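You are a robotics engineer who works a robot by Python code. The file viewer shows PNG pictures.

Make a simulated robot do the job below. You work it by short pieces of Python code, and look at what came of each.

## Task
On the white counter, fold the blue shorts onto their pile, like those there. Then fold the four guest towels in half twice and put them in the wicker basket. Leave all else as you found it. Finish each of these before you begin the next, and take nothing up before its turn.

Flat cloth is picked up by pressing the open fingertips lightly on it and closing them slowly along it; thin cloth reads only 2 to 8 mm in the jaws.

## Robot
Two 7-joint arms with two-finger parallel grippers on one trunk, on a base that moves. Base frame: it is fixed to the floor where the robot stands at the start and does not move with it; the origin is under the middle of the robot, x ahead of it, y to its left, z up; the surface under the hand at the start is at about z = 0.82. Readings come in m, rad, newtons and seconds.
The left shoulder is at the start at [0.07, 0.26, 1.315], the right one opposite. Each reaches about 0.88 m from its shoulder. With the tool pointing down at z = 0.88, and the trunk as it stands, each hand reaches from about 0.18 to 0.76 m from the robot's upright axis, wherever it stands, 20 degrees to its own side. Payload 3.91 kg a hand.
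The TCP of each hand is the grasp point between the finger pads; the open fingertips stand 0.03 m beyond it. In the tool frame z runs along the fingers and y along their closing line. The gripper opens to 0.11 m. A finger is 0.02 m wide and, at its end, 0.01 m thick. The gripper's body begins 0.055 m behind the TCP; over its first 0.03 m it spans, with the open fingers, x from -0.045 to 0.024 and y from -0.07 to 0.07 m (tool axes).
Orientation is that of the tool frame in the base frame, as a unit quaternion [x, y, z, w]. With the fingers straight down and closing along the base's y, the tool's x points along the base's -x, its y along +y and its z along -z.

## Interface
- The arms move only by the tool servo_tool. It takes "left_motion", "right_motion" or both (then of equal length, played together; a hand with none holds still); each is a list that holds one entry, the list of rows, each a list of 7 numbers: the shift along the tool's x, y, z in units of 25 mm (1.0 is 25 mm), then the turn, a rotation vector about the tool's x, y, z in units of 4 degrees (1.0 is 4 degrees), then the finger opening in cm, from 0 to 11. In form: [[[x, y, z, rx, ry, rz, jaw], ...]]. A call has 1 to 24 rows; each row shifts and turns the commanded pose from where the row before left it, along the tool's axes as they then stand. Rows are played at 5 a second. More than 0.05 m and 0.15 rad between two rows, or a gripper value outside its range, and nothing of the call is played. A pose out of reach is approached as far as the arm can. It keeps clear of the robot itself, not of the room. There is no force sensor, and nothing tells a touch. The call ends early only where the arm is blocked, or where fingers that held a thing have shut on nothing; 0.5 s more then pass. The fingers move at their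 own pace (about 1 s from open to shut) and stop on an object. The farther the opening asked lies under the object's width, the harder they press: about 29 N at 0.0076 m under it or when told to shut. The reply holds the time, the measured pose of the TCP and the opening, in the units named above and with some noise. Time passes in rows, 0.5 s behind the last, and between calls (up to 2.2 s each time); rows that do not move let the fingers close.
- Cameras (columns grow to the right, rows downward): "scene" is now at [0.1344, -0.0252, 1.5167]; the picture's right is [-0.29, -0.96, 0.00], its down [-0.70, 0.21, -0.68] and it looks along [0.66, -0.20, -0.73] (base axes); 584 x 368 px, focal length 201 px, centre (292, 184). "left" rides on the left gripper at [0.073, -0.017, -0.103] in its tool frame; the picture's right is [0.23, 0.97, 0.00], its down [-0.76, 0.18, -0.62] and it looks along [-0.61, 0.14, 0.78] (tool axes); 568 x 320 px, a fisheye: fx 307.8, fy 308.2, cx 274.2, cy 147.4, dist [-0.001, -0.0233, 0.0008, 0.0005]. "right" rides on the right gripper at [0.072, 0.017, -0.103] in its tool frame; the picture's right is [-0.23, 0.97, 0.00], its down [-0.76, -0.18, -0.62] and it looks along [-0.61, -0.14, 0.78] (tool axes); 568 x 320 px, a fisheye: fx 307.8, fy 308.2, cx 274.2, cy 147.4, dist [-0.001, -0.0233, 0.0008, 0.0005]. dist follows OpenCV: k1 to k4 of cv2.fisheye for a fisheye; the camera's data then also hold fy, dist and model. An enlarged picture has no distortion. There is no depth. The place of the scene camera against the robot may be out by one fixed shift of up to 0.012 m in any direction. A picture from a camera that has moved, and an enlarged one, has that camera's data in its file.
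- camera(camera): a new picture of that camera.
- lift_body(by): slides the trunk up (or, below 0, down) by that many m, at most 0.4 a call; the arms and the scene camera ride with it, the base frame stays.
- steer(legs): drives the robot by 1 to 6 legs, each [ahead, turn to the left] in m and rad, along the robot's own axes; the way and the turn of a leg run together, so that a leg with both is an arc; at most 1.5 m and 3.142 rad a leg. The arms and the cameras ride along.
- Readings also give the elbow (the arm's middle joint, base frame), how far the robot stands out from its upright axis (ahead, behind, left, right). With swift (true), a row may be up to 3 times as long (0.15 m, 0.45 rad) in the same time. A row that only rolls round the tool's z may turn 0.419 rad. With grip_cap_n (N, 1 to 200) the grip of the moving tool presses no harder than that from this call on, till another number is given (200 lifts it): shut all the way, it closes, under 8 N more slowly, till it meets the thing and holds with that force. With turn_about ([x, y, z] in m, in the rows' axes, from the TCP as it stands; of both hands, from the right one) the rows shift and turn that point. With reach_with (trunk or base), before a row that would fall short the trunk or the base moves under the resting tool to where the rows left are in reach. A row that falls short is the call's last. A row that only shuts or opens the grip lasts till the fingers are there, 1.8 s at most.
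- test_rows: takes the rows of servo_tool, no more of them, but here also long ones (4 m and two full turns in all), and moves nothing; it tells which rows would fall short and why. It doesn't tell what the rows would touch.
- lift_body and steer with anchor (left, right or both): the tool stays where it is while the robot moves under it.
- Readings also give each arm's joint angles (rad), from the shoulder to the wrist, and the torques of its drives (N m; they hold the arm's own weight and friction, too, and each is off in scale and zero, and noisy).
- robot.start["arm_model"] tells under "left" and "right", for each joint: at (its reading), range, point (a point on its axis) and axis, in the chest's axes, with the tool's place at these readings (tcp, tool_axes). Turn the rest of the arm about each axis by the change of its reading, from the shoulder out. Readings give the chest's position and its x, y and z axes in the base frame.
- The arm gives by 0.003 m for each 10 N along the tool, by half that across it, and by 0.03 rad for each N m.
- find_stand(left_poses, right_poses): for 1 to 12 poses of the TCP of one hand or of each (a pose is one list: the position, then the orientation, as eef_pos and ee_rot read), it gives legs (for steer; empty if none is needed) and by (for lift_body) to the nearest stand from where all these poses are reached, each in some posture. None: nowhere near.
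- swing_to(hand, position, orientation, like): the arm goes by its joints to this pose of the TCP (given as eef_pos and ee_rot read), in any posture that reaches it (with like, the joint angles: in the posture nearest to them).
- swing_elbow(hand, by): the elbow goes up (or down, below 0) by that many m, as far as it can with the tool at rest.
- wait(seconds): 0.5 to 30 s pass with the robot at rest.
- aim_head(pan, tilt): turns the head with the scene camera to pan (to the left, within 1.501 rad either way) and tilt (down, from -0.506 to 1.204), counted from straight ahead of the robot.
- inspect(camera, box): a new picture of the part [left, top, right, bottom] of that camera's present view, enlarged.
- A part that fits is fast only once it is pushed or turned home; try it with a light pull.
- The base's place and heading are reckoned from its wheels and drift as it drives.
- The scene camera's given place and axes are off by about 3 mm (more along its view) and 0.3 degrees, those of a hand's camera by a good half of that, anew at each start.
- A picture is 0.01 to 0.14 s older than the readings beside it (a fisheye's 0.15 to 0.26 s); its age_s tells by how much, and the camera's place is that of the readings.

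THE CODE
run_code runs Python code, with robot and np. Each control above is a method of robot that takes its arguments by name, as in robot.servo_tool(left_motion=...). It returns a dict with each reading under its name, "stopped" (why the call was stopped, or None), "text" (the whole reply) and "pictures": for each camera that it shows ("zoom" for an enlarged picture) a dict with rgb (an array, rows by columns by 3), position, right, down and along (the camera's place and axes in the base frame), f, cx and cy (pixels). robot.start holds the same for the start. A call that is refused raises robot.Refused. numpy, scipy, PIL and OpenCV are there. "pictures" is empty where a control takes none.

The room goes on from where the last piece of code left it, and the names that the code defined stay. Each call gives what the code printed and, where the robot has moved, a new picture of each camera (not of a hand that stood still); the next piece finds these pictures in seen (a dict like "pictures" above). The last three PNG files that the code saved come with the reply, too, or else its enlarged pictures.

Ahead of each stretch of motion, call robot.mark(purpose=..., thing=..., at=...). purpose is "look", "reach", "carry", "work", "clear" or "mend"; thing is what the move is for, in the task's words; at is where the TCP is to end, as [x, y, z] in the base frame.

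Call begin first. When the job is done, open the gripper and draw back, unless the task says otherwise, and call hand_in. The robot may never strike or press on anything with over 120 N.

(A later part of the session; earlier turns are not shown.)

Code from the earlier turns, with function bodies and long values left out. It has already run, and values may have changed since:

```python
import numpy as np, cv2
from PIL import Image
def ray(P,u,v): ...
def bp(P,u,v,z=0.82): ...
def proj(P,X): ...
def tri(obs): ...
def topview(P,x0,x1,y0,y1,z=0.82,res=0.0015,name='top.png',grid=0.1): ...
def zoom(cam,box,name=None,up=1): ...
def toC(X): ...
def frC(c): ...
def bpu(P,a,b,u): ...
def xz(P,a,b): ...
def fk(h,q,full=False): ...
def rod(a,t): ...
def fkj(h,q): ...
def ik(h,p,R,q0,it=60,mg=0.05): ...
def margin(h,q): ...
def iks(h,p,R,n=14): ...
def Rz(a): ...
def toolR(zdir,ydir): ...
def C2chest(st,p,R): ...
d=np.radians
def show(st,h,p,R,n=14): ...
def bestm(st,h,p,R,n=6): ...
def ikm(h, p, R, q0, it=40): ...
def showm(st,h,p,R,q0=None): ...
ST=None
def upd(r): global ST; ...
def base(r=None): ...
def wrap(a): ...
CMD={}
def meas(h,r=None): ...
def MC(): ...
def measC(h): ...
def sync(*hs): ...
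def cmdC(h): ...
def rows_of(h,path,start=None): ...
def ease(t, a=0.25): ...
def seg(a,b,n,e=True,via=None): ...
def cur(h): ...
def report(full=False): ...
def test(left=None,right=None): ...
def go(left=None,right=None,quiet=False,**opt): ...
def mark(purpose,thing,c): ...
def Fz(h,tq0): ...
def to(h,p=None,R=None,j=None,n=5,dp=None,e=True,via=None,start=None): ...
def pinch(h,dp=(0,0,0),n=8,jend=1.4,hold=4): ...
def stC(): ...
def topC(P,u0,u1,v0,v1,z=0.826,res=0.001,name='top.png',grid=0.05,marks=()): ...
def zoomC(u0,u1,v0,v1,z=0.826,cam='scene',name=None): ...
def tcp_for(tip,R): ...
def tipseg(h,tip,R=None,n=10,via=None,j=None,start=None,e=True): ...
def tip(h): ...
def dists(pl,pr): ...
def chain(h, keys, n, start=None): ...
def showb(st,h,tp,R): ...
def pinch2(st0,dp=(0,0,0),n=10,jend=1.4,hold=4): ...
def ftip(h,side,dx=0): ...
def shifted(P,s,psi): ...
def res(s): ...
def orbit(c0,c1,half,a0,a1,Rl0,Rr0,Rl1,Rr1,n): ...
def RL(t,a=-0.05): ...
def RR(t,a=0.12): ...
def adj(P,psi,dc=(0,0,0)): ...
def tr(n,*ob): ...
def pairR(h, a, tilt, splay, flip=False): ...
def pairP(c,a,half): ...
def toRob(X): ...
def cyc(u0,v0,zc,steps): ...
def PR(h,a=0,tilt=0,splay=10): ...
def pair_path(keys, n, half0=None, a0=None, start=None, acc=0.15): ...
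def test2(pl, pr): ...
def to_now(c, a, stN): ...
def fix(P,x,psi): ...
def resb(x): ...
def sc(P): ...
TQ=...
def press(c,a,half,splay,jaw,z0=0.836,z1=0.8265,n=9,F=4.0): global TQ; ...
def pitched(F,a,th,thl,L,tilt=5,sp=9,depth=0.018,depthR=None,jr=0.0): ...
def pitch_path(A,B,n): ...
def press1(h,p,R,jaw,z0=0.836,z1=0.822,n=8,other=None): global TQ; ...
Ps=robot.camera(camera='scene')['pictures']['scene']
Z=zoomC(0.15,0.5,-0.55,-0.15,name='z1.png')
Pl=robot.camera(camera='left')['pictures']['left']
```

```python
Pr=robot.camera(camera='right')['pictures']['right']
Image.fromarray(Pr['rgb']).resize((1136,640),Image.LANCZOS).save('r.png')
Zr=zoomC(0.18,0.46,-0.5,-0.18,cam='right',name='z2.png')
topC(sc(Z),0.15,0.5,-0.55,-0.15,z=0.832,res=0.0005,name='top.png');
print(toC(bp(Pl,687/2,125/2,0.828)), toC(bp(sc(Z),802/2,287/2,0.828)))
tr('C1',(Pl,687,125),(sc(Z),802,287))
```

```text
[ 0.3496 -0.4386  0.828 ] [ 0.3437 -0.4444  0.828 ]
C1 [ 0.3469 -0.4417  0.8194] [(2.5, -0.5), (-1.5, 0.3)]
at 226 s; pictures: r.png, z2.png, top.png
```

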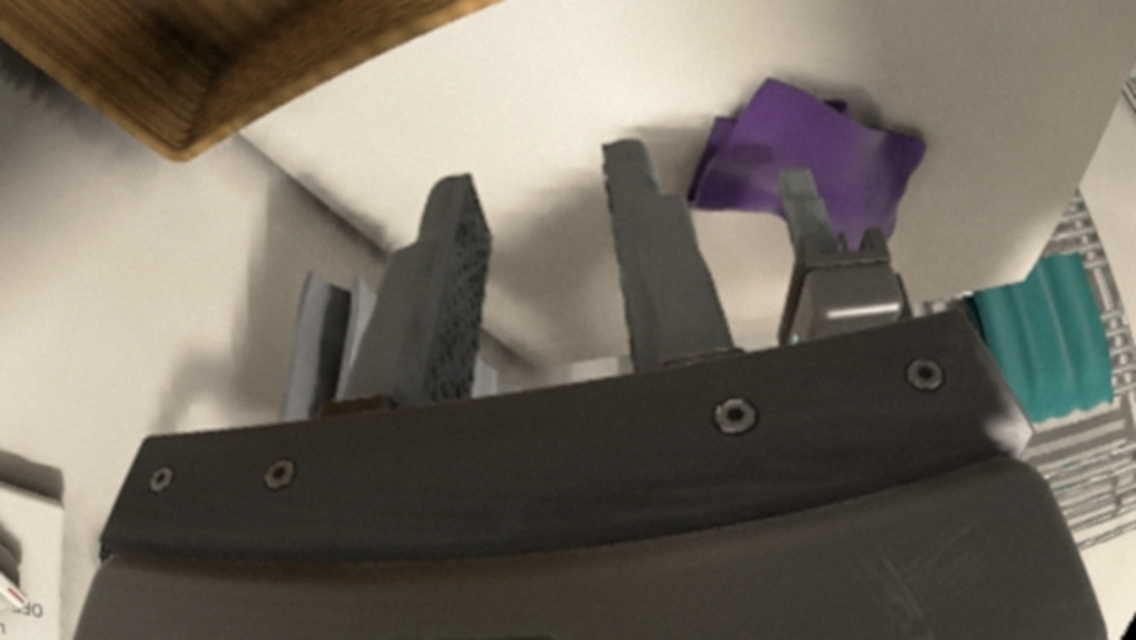

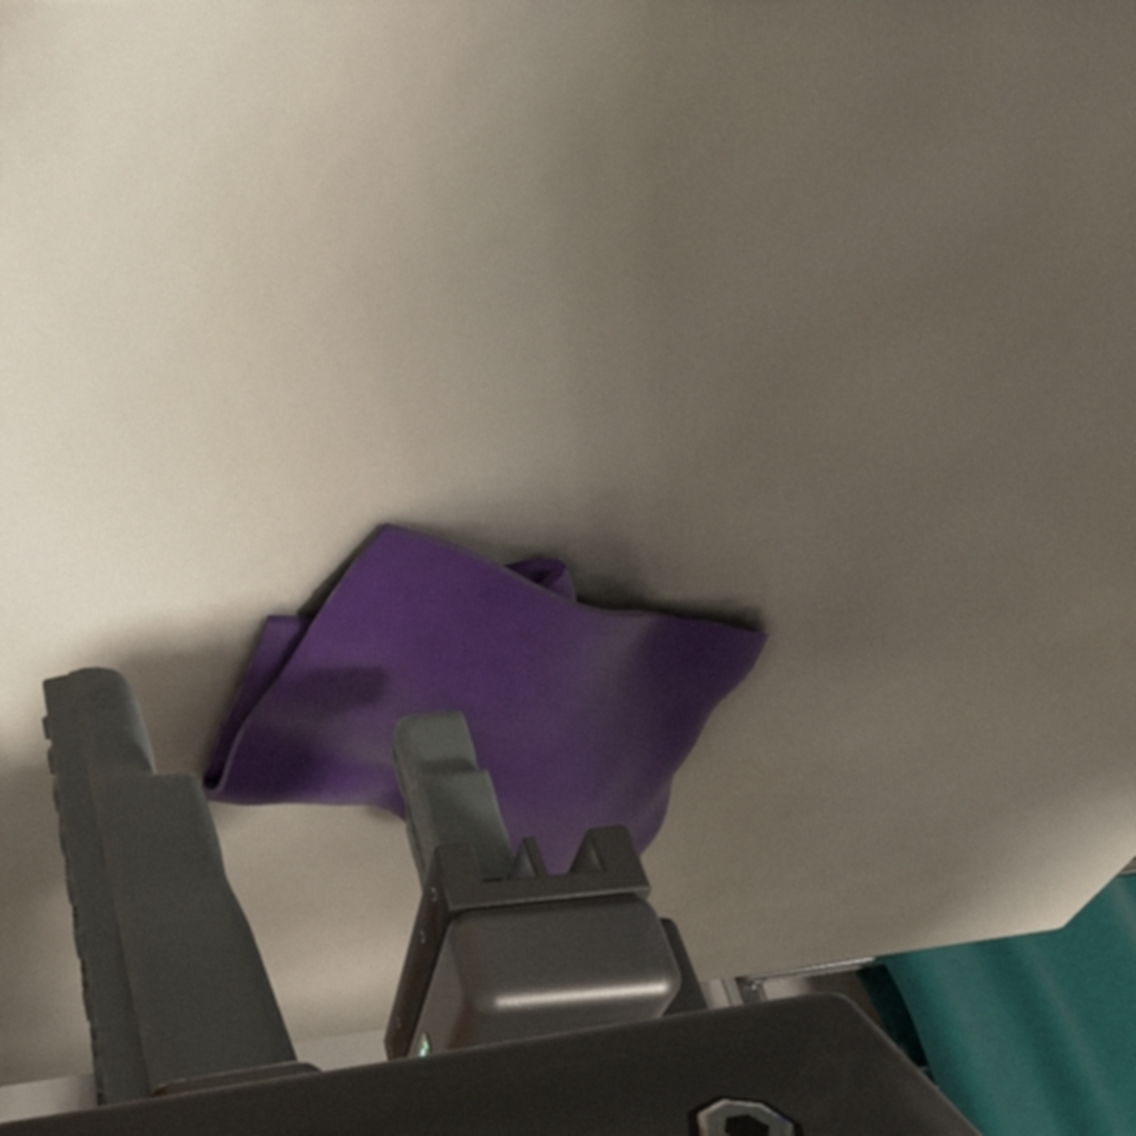

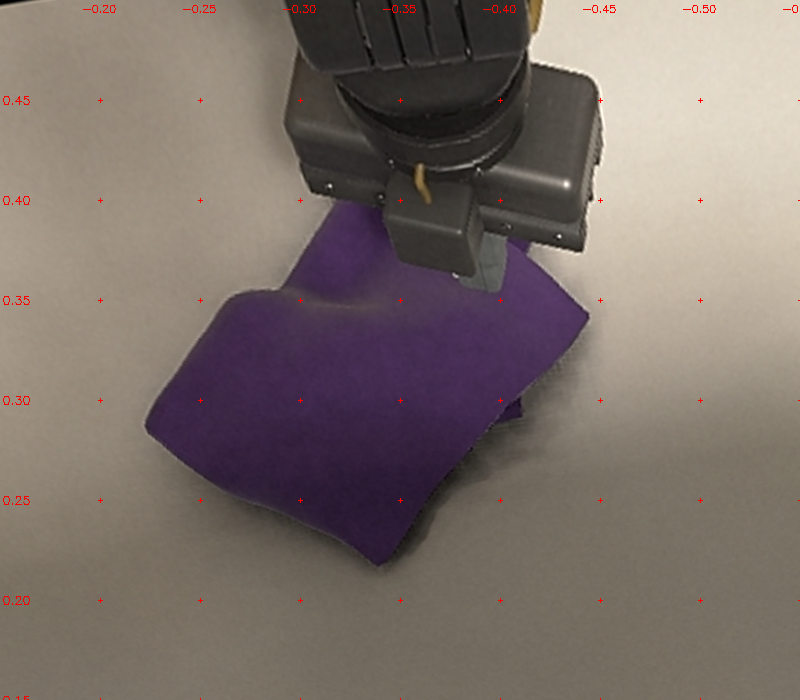

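```python
Zs=sc(Z)
C1=tr('C1',(Pl,687,125),(Zs,802,287),(Zr,387,524))
tr('C1 hands',(Pl,687,125),(Zr,387,524))
tr('N',(Zs,549,487),(Zr,767,633))
tr('side/loop cross',(Zs,722,349),(Zr,507,566))
tr('side/loop cross2',(Zs,694,368),(Zr,578,603))
tr('loop low',(Zs,723,364),(Zr,568,570))
tr('cross end',(Pl,590,26),(Zs,761,227),(Zr,303,617))
for n,(a,b),z in [('C2',(267,617),0.823),('ridge',(207,785),0.828),('looptop',(545,558),0.832),('loopR',(575,597),0.826)]:
    print(n,toC(bp(Zr,a/2,b/2,z)))
Z3=zoomC(0.27,0.40,-0.46,-0.36,cam='right',name='z3.png')
Z4=zoomC(0.27,0.40,-0.46,-0.36,cam='scene',name='z4.png')
print([ (j['range']) for j in robot.start['arm_model']['left']['joints']] if 'joints' in robot.start['arm_model']['left'] else robot.start['arm_model']['left'])
```

```text
C1 [ 0.3473 -0.4415  0.8199] [(2.5, -0.8), (-1.6, -0.2), (1.1, -0.8)]
C1 hands [ 0.3472 -0.4402  0.8193] [(0.4, -1.1), (1.3, 0.1)]
N [ 0.2205 -0.3365  0.8219] [(-0.3, -0.8), (0.9, -0.9)]
side/loop cross [ 0.3083 -0.4049  0.8169] [(-0.8, -2.2), (2.7, -3.1)]
side/loop cross2 [ 0.2894 -0.3955  0.8326] [(-0.7, -2.0), (2.6, -2.8)]
loop low [ 0.2939 -0.4106  0.8308] [(-0.5, -1.2), (1.6, -1.8)]
cross end [ 0.3777 -0.4092  0.8219] [(5.7, -1.7), (-2.7, 0.4), (0.4, 0.5)]
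C2 [ 0.3899 -0.4162  0.823 ]
ridge [ 0.427  -0.3278  0.828 ]
looptop [ 0.3026 -0.4194  0.832 ]
loopR [ 0.2897 -0.3885  0.826 ]
{'at': [2.7831, 0.12584, -2.52724, 1.37549, -1.45944, 1.26554, 2.24292], 'range': [[-1.15192, 2.96706], [-0.40143, 2.56563], [-2.56563, 2.56563], [0.03491, 2.51327], [-1.46608, 1.46608], [-2.00713, 2.00713], [-3.00197, 3.00197]], 'point': [[0.0699, 0.1878, 0.0001], [0.0699, 0.2601, 0.0001], [0.1094, 0.2744, 0.1055], [0.2261, 0.2899, 0.3448], [0.4276, 0.1726, 0.3664], [0.4737, 0.2305, 0.3431], [0.4736, 0.2305, 0.2881]], 'axis': [[0.0, -1.0, 0.0], [-0.9364, 0.0, 0.3508], [-0.348, -0.1255, -0.929], [0.5038, 0.8107, -0.2983], [-0.1881, -0.2341, -0.9539], [-0.782, 0.6233, 0.0012], [0.0007, -0.001, 1.0]], 'slides': [False, False, False, False, False, False, False], 'tcp': [0.4735, 0.2307, 0.1531], 'tool_axes': [[-1.0, 0.0008, 0.0007], [0.0008, 1.0, 0.001], [-0.0007, 0.001, -1.0]]}
at 226 s; pictures: z3.png, z4.png
```

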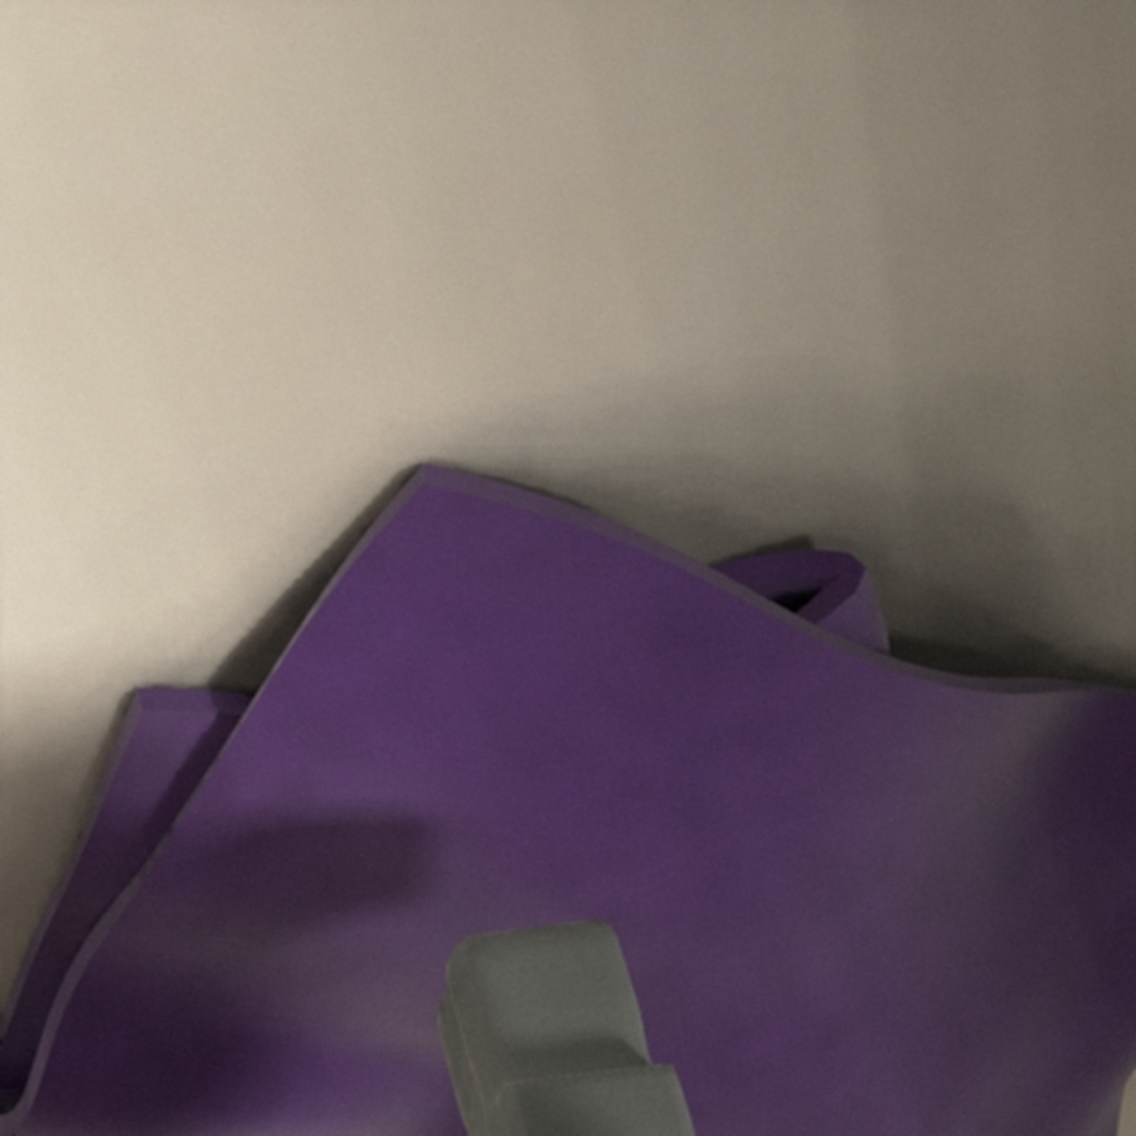

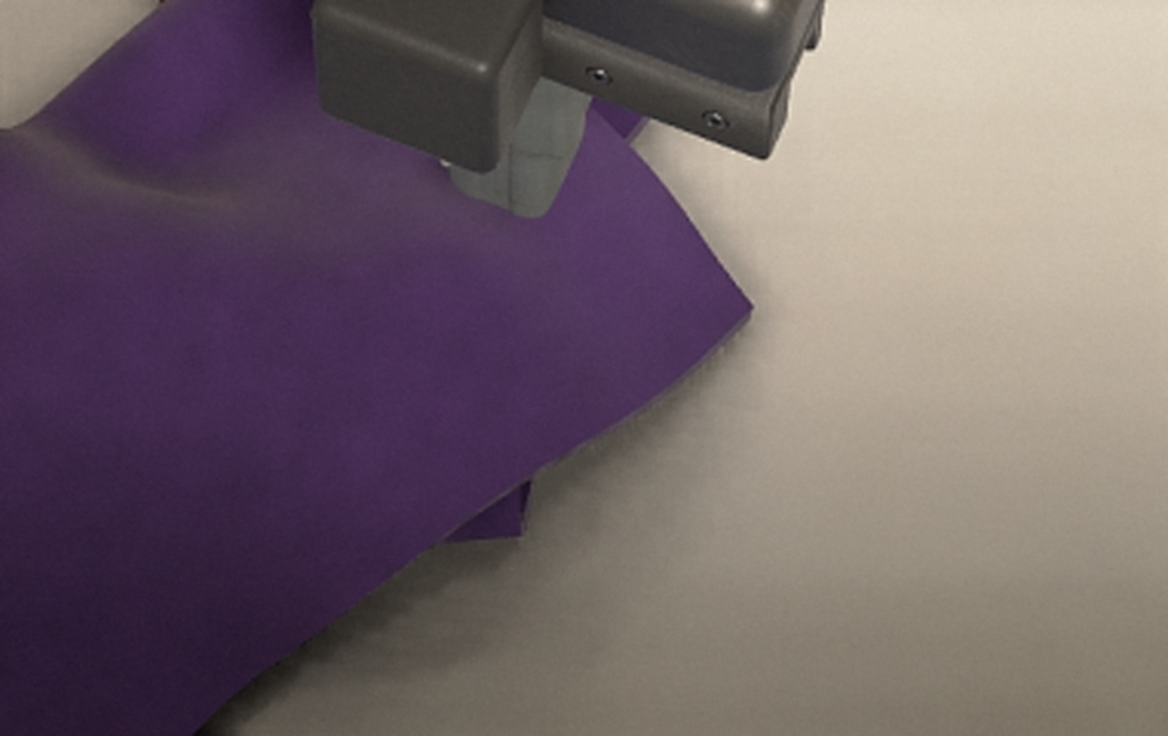

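```python
for n,(a,b),z in [('C1',(424,465),0.821),('loop low R',(845,553),0.821),('loop low L',(712,566),0.821),('C2 low',(137,689),0.821),('C2 side',(252,692),0.821),('C2 end',(5,1040),0.823)]:
    print(n,toC(bp(Z3,a/2,b/2,z)))
Z4s=sc(Z4)
tr('C1',(Z4s,753,309),(Z3,428,484))
tr('looptip',(Z4s,520,537),(Z3,865,571))
# side edge of the top layer: intersect rays with candidates
def edge3d(PA,ptsA,PB,ptsB):
    ptsB=np.array(ptsB,float);t=np.r_[0,np.cumsum(np.linalg.norm(np.diff(ptsB,axis=0),axis=1))];tt=np.linspace(0,t[-1],300)
    B=np.stack([np.interp(tt,t,ptsB[:,0]),np.interp(tt,t,ptsB[:,1])],1)
    for a in ptsA:
        best=None
        for b in B:
            X,e=tri([(PA,a[0]/2,a[1]/2),(PB,b[0]/2,b[1]/2)]);ee=np.abs(e).sum()
            if best is None or ee<best[0]: best=(ee,toC(X))
        print(a,best)
edge3d(Z3,[(560,517),(710,580),(810,632),(900,668),(1010,690)],Z4s,[(753,309),(650,398),(530,477),(440,545),(300,645),(195,735)])
Rn=PR('left',180,0,0)
p=tipseg('left',[0.345,-0.418,0.84],Rn,n=16,j=3.8)
test(left=p)
```

```text
C1 [ 0.3488 -0.4431  0.821 ]
loop low R [ 0.2953 -0.4042  0.821 ]
loop low L [ 0.3123 -0.4087  0.821 ]
C2 low [ 0.3897 -0.4149  0.821 ]
C2 side [ 0.3742 -0.4078  0.821 ]
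C2 end [ 0.4221 -0.3386  0.823 ]
C1 [ 0.3476 -0.4433  0.8232] [(-1.4, -4.0), (4.4, -5.4)]
looptip [ 0.2939 -0.4096  0.8283] [(-1.5, -3.9), (4.2, -4.8)]
(560, 517) (np.float64(0.30000000000000004), array([ 0.3343, -0.4399,  0.8331]))
(710, 580) (np.float64(0.30000000000000004), array([ 0.3184, -0.4327,  0.8437]))
(810, 632) (np.float64(0.2), array([ 0.308 , -0.427 ,  0.8513]))
(900, 668) (np.float64(0.2), array([ 0.2967, -0.4159,  0.8517]))
(1010, 690) (np.float64(0.30000000000000004), array([ 0.2805, -0.3981,  0.846 ]))
every row is in reach
at 226 s; pictures: scene
```

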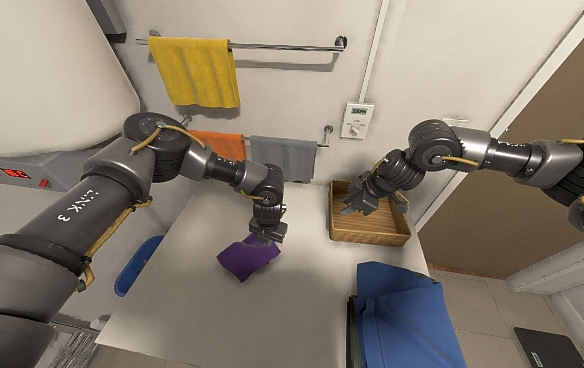

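```python
aC=143;sv=np.array([np.cos(d(aC)),np.sin(d(aC)),0]);ev=np.array([np.sin(d(aC)),-np.cos(d(aC)),0])
C1=np.array([0.3482,-0.4418,0])
def poseA(h,A,a,tau,j):
    R=PR(h,a,tau,0);f=Rz(d(a))@np.array([np.cos(d(tau)),0,np.sin(d(tau))])
    t=np.array(A)-j/200*f;return (t-0.03*R[:,2],R,j)
A0=C1+0.062*sv+0.013*ev
DZ=0.0105;tau0=np.degrees(np.arcsin(DZ/0.054))
pA=poseA('left',A0+[0,0,0.8338+0.010],aC,tau0,4.4)
tA=pA[0]+0.03*pA[1][:,2]
mark('mend','purple guest towel',pA[0]-[0,0,0.012])
p=tipseg('left',tA,pA[1],n=11,j=4.4,via=[tA[0],tA[1],0.885])
p=[(a,b,min(4.4,0.8*(i+1))) for i,(a,b,c) in enumerate(p)]
t=test(left=p)
if 'every row' in t['text']:
    go(left=p,quiet=True);TQ={k:np.array(ST[k+'_joint torques']) for k in CMD};e0=measC('left')[0][2]-cmdC('left')[0][2]
    go(left=to('left',dp=[0,0,-0.012],n=4));print(Fz('left',TQ['left']),'give',1000*(measC('left')[0][2]-cmdC('left')[0][2]-e0),np.array(ST['left_joint torques'])-TQ['left'])
    Z3=zoomC(0.27,0.40,-0.46,-0.36,cam='right',name='z3.png')
    Z4=zoomC(0.27,0.40,-0.46,-0.36,cam='scene',name='z4.png')
    Z5=zoomC(0.27,0.40,-0.46,-0.36,cam='left',name='z5.png')
```

```text
every row is in reach
left C [ 0.3286 -0.4103  0.8596] err mm [0.2 0.3 2.7] rot 0.3 open 0.0441 q [ 1.4  -0.03 -2.09  1.37 -1.21  0.05  0.61] el [ 0.28 -0.26  1.24]
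right C [ 0.4254 -0.6422  1.0481] err mm [-0.1 -0.1  1. ] rot 0.2 open 0.0302 q [ 1.52  0.74 -1.6   2.   -1.09 -0.15  1.54] el [ 0.34 -0.98  1.3 ]
t 229.9 chest z 1.3186 stopped None
[ 0.2164 -0.419   5.8063] give 2.7000000000000357 [-2.07  0.16 -1.78  0.33  0.6  -0.12 -0.02]
at 230 s; pictures: scene, left, z3.png, z4.png, z5.png
```

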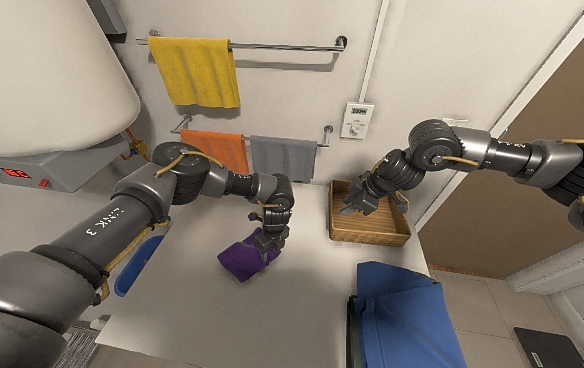

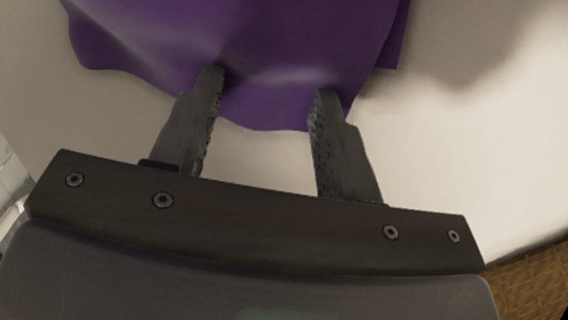

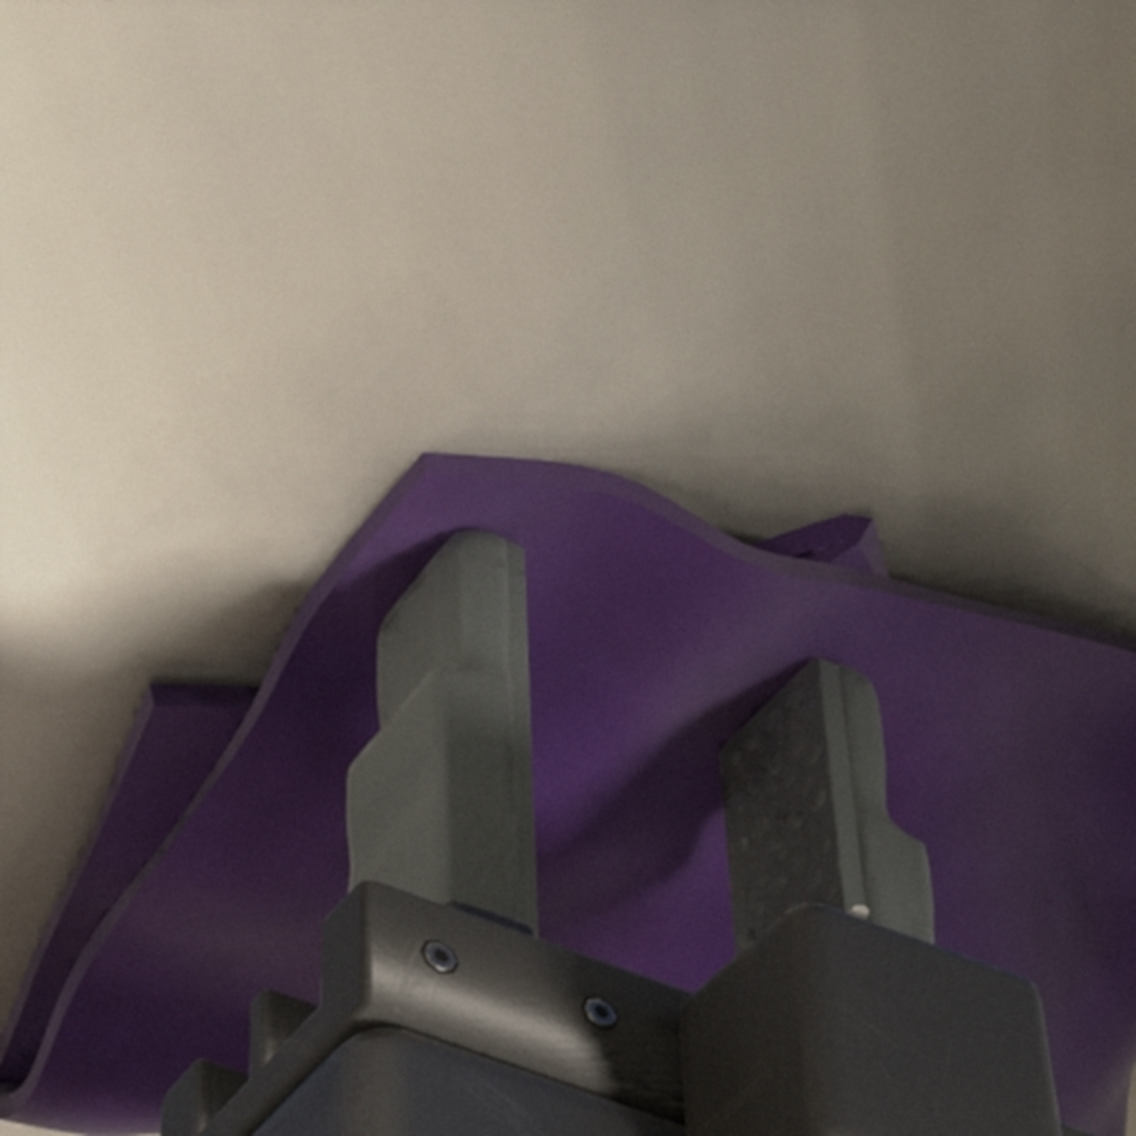

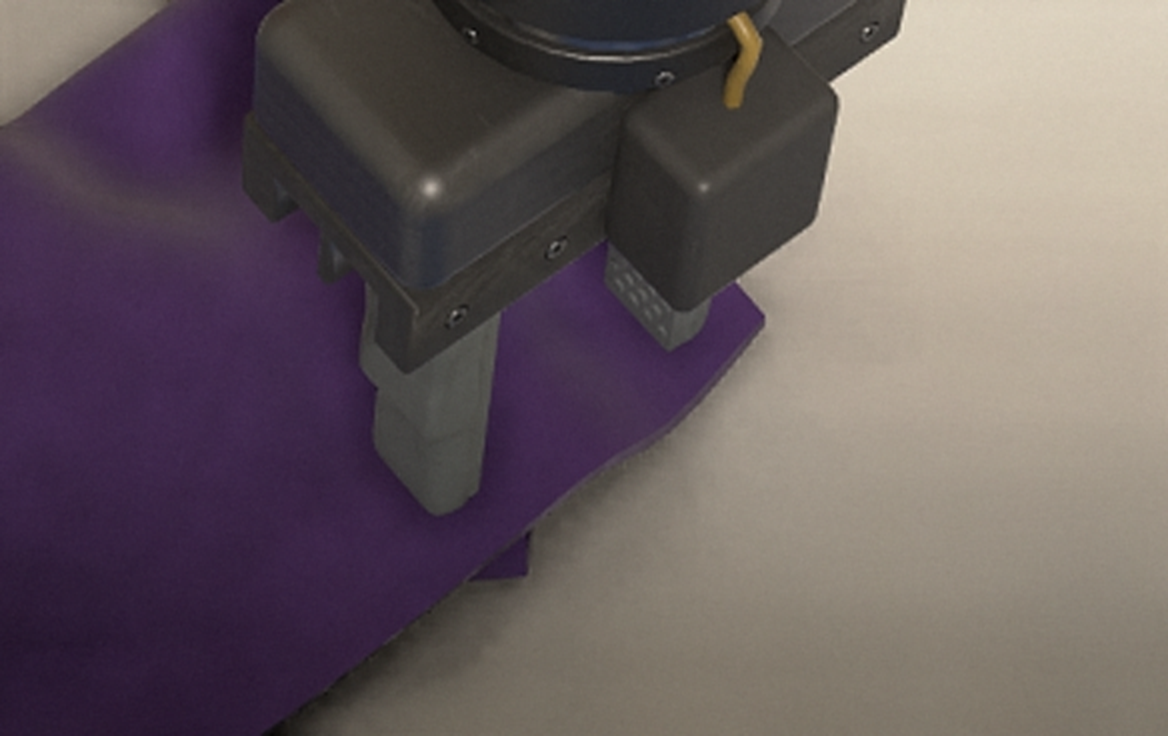

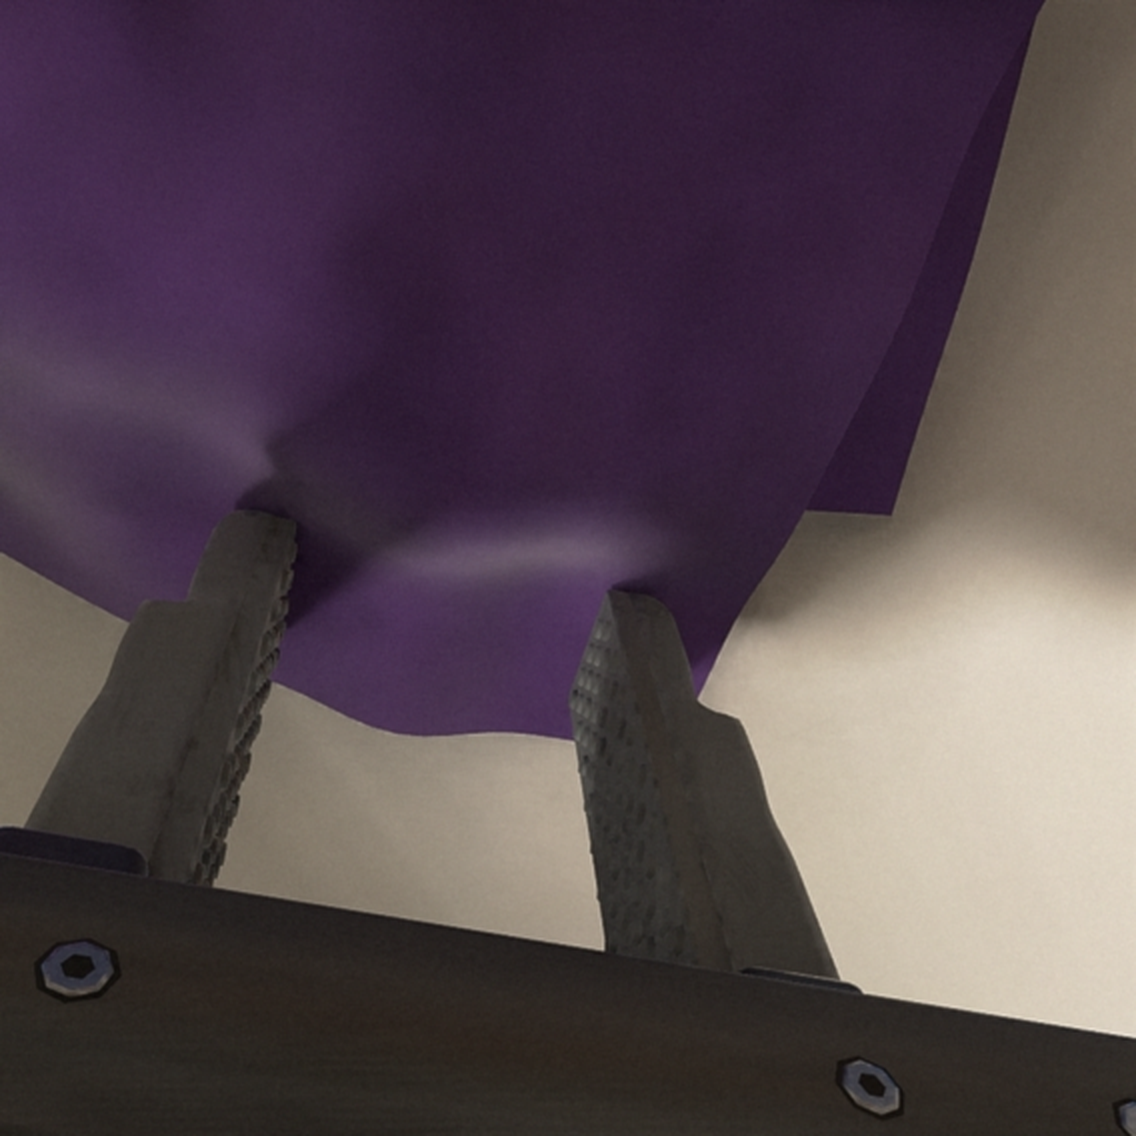

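```python
q=np.array(ST['left_joint angles']);out=fkj('left',q);J=out[3];print(J.shape)
dts=[]
for i in range(6):
    r=robot.camera(camera='left');
    if 'left_joint torques' in r: dts.append(r['left_joint torques'])
print(np.array(dts))
dt=(np.mean(dts,0) if dts else np.array(ST['left_joint torques']))-TQ['left']
ax=np.array(ST['chest axes'])
p,R=meas('left')
for name,yy in (('inner',-0.024),('outer',0.028)):
    rr=ax@(R@np.array([0,yy,0.03]));F=np.array([0,0,1.])
    print(name,-(J[:3].T@F+J[3:].T@np.cross(rr,F))*6)
print(dt)
```

```text
(6, 7)
[]
inner [-2.2192  0.168  -0.9469 -0.1044  0.4107 -0.2281  0.0004]
outer [-2.4283  0.2048 -1.1613 -0.0306  0.1597 -0.0541 -0.0004]
[-2.07  0.16 -1.78  0.33  0.6  -0.12 -0.02]
at 230 s; pictures: none, as the robot has not moved
```

```python
Ac=A0+[0,0,0.8318]
pth=[poseA('left',Ac+0.0016*sv*0,aC,13.8,4.4)]
for j in np.linspace(4.4,1.2,11)[1:]:
    tau=min(24,np.degrees(np.arcsin(min(1,0.0117/(j/100+0.005)))))
    pth.append(poseA('left',Ac,aC,tau,float(j)))
last=pth[-1];pth+=[(last[0]+[0,0,0.002],last[1],0.0)]*3
t=test(left=pth)
if 'every row' in t['text']:
    go(left=pth);print(Fz('left',TQ['left']))
    Z3=zoomC(0.27,0.40,-0.46,-0.36,cam='right',name='z3.png')
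    Z4=zoomC(0.27,0.40,-0.46,-0.36,cam='scene',name='z4.png')
    Z5=zoomC(0.27,0.40,-0.46,-0.36,cam='left',name='z5.png')
```

```text
every row is in reach
left C [ 0.3207 -0.4054  0.8601] err mm [ 0.  -0.6  1.3] rot 0.1 open 0.0086 q [ 1.39 -0.18 -2.2   1.13 -1.32  0.3   0.5 ] el [ 0.28 -0.32  1.24]
right C [ 0.4258 -0.6423  1.0479] err mm [ 0.4 -0.2  0.8] rot 0.4 open 0.0302 q [ 1.52  0.74 -1.6   2.   -1.09 -0.15  1.54] el [ 0.34 -0.98  1.3 ]
t 232.8 chest z 1.3195 stopped None
[-0.9139 -2.0106  3.0724]
at 233 s; pictures: scene, left, z3.png, z4.png, z5.png
```

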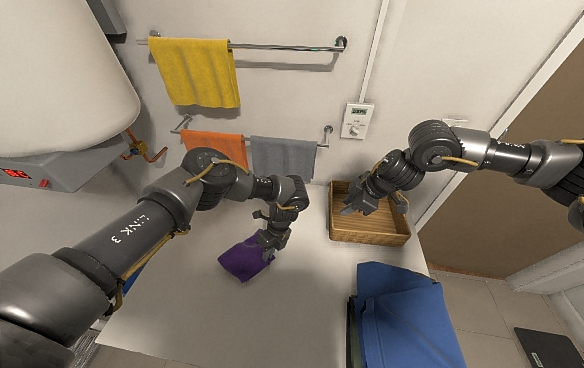

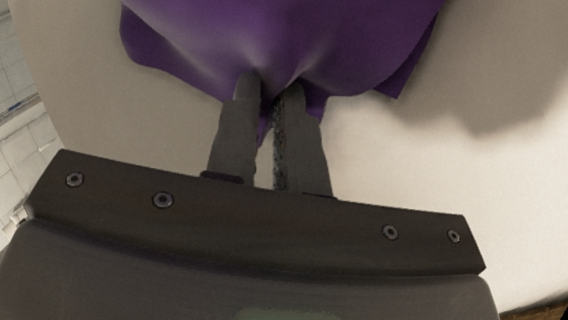

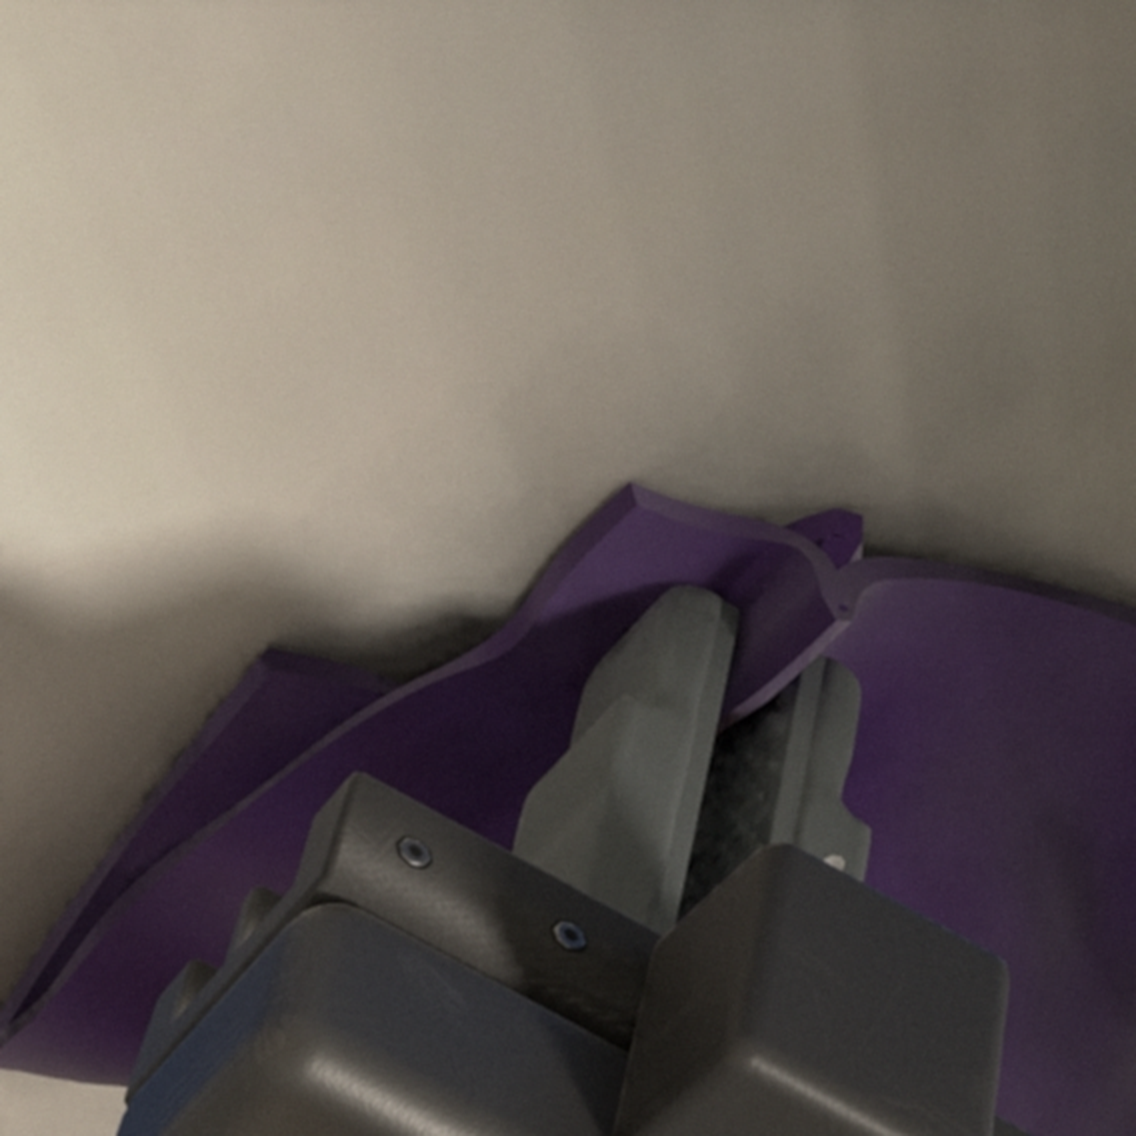

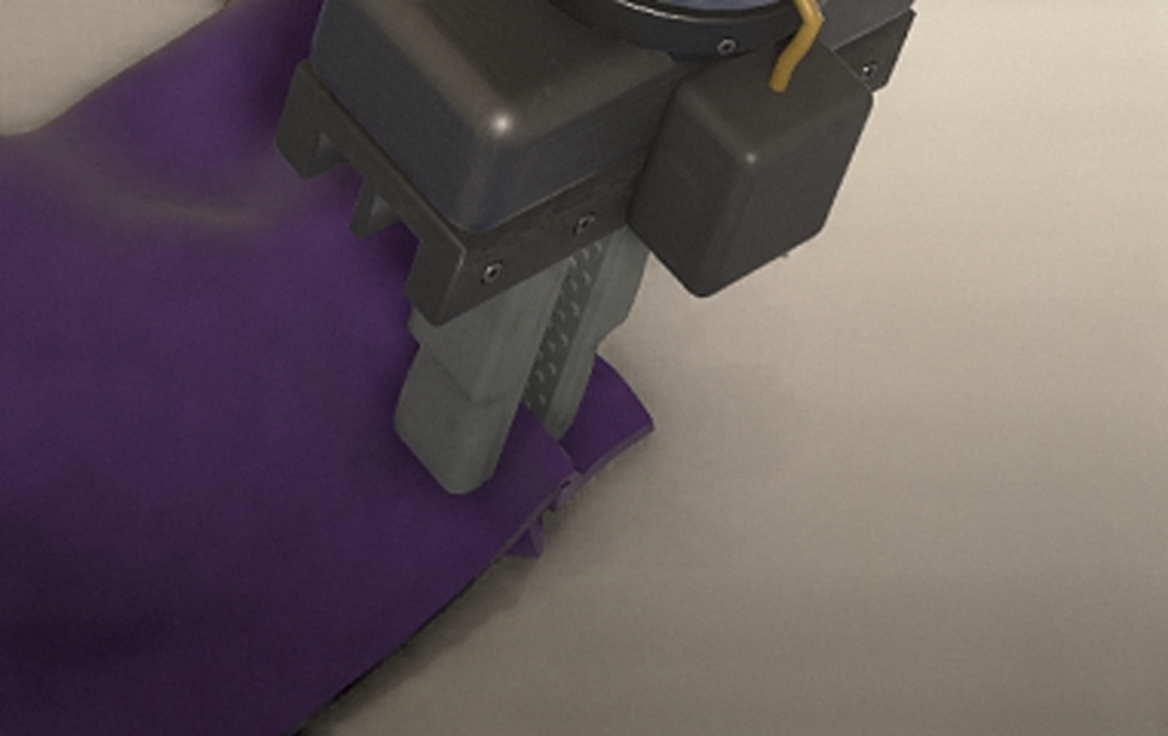

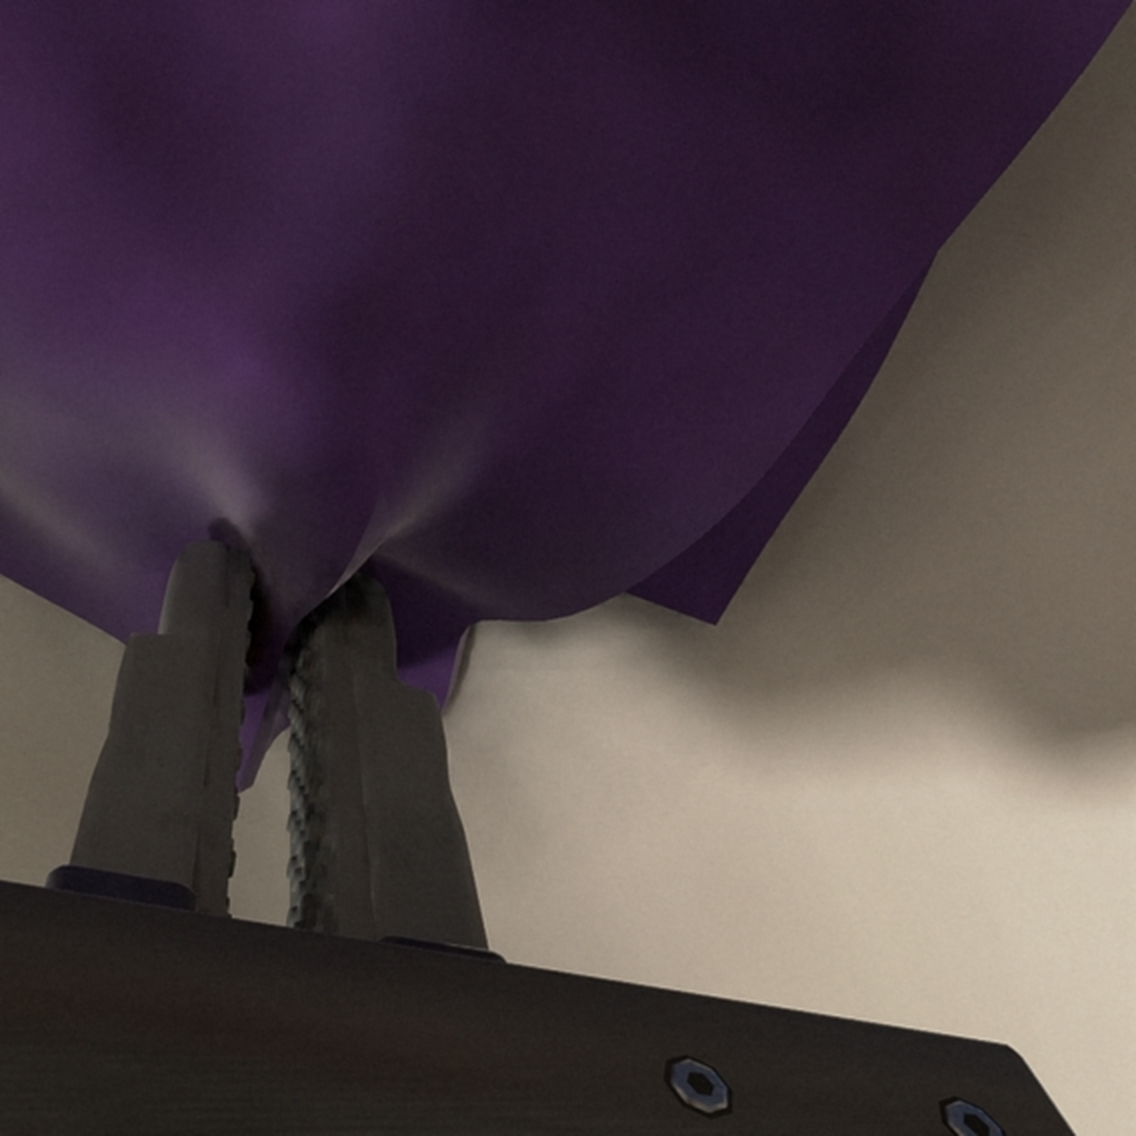

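```python
mark('mend','purple guest towel',[0.375,-0.325,0.96])
p=chain('left',[([0.322,-0.385,0.875],PR('left',135,15,0),0),([0.375,-0.325,0.93],PR('left',95,5,0),0)],11)
t=test(left=p)
if 'every row' in t['text']:
    go(left=p)
    Z3=zoomC(0.2,0.48,-0.46,-0.2,z=0.85,cam='right',name='z3.png')
    Z4=zoomC(0.2,0.48,-0.46,-0.2,z=0.85,cam='scene',name='z4.png')
```

```text
every row is in reach
left C [ 0.3758 -0.3265  0.9597] err mm [ 0.6  1.1 -0.2] rot 0.3 open 0.0072 q [ 1.69  0.19 -2.15  1.63 -1.1   0.07 -0.23] el [ 0.27 -0.18  1.35]
right C [ 0.4262 -0.6416  1.0478] err mm [0.7 0.4 0.7] rot 0.4 open 0.0302 q [ 1.52  0.74 -1.6   2.   -1.09 -0.15  1.54] el [ 0.34 -0.98  1.3 ]
t 235.4 chest z 1.3196 stopped None
at 235 s; pictures: scene, left, z3.png, z4.png
```

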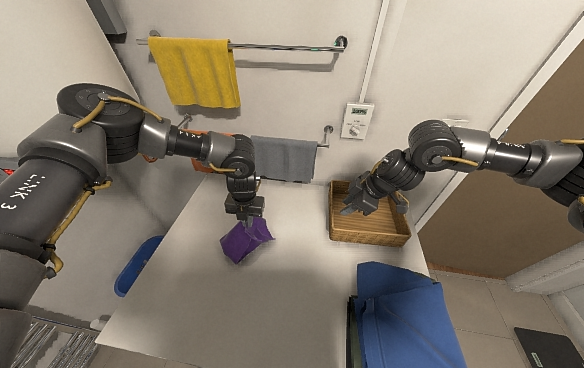

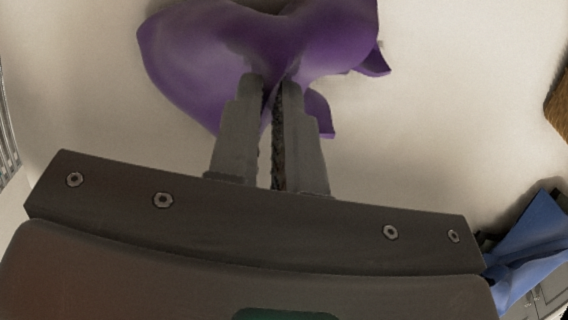

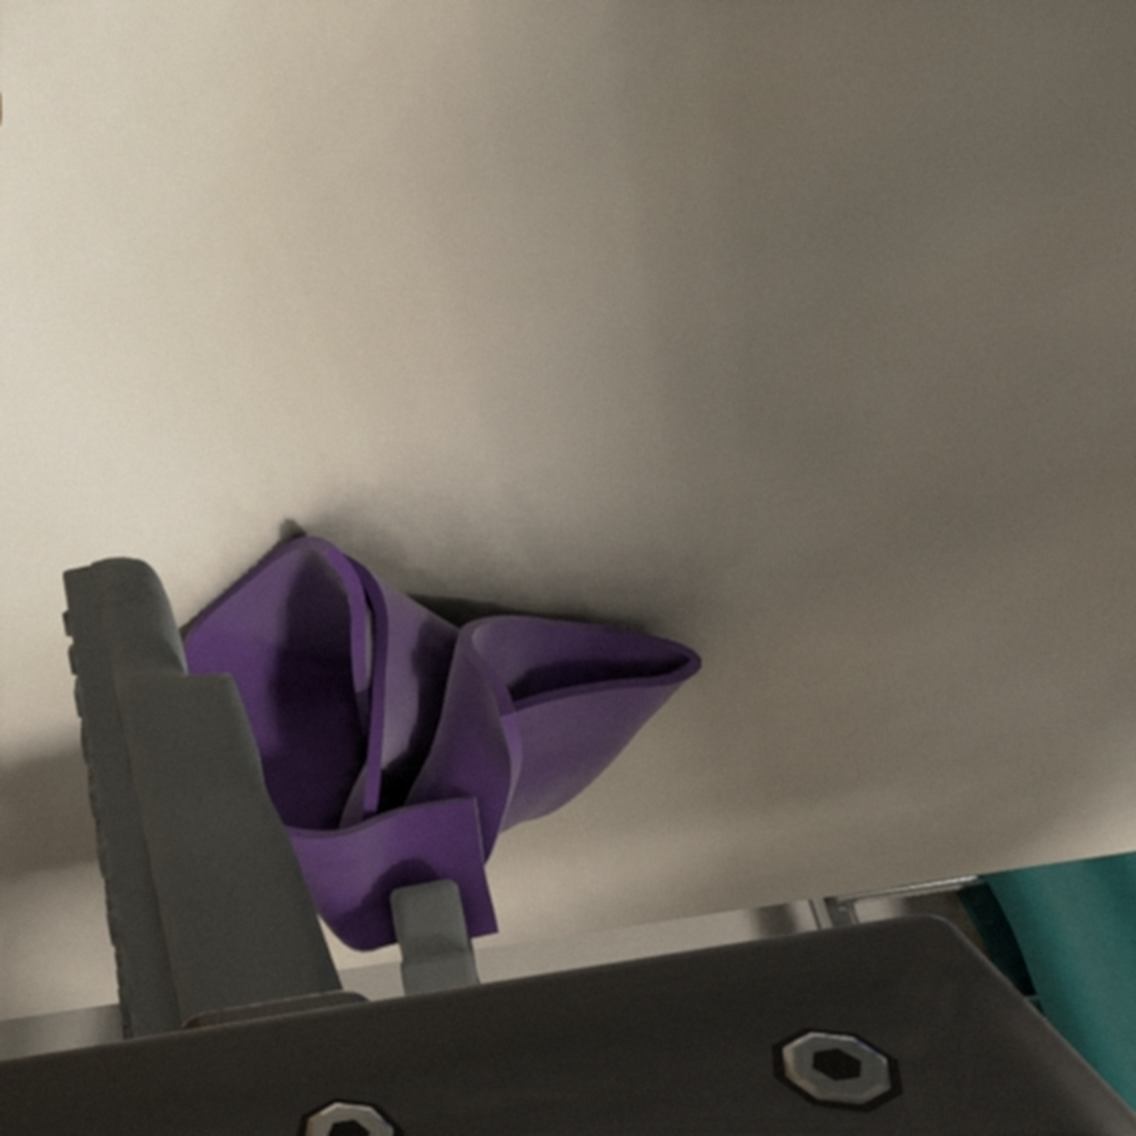

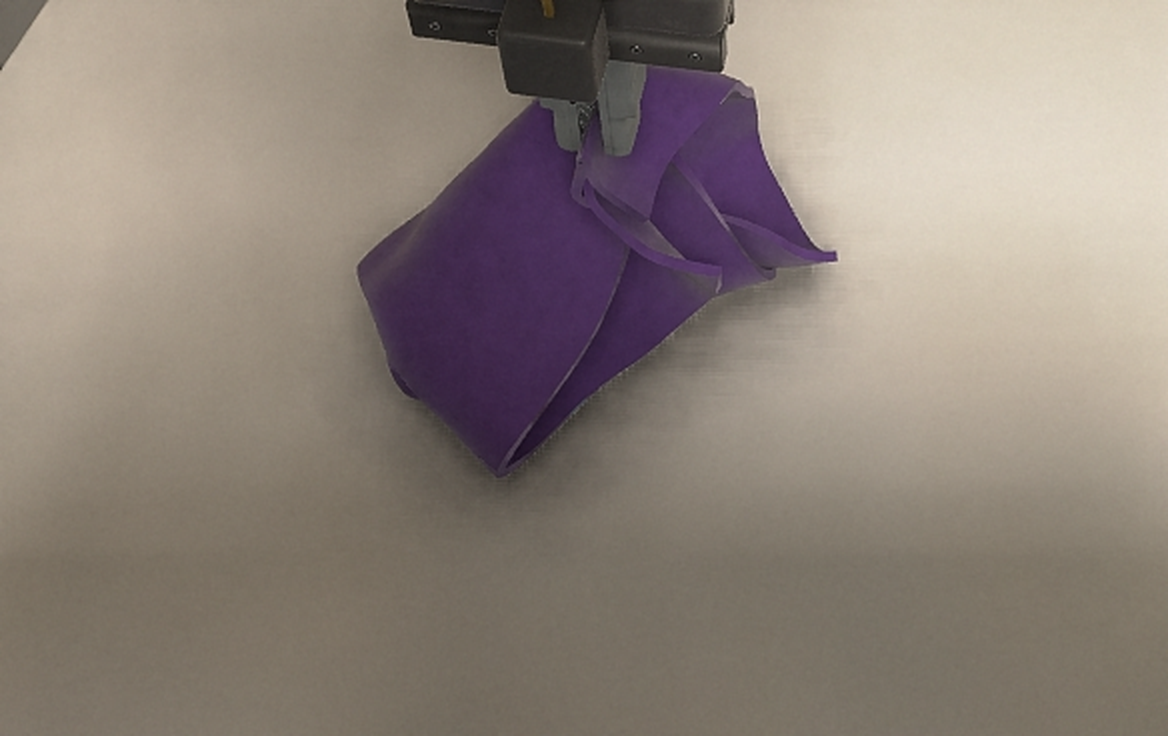

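```python
Z5=zoom('scene',[228,214,280,250],'z5.png',2)
Z6=zoomC(0.33,0.44,-0.42,-0.28,z=0.90,cam='right',name='z6.png')
Z7=zoom('left',[130,0,420,200],'z7.png',2)
```

```text
at 235 s; pictures: z5.png, z6.png, z7.png
```

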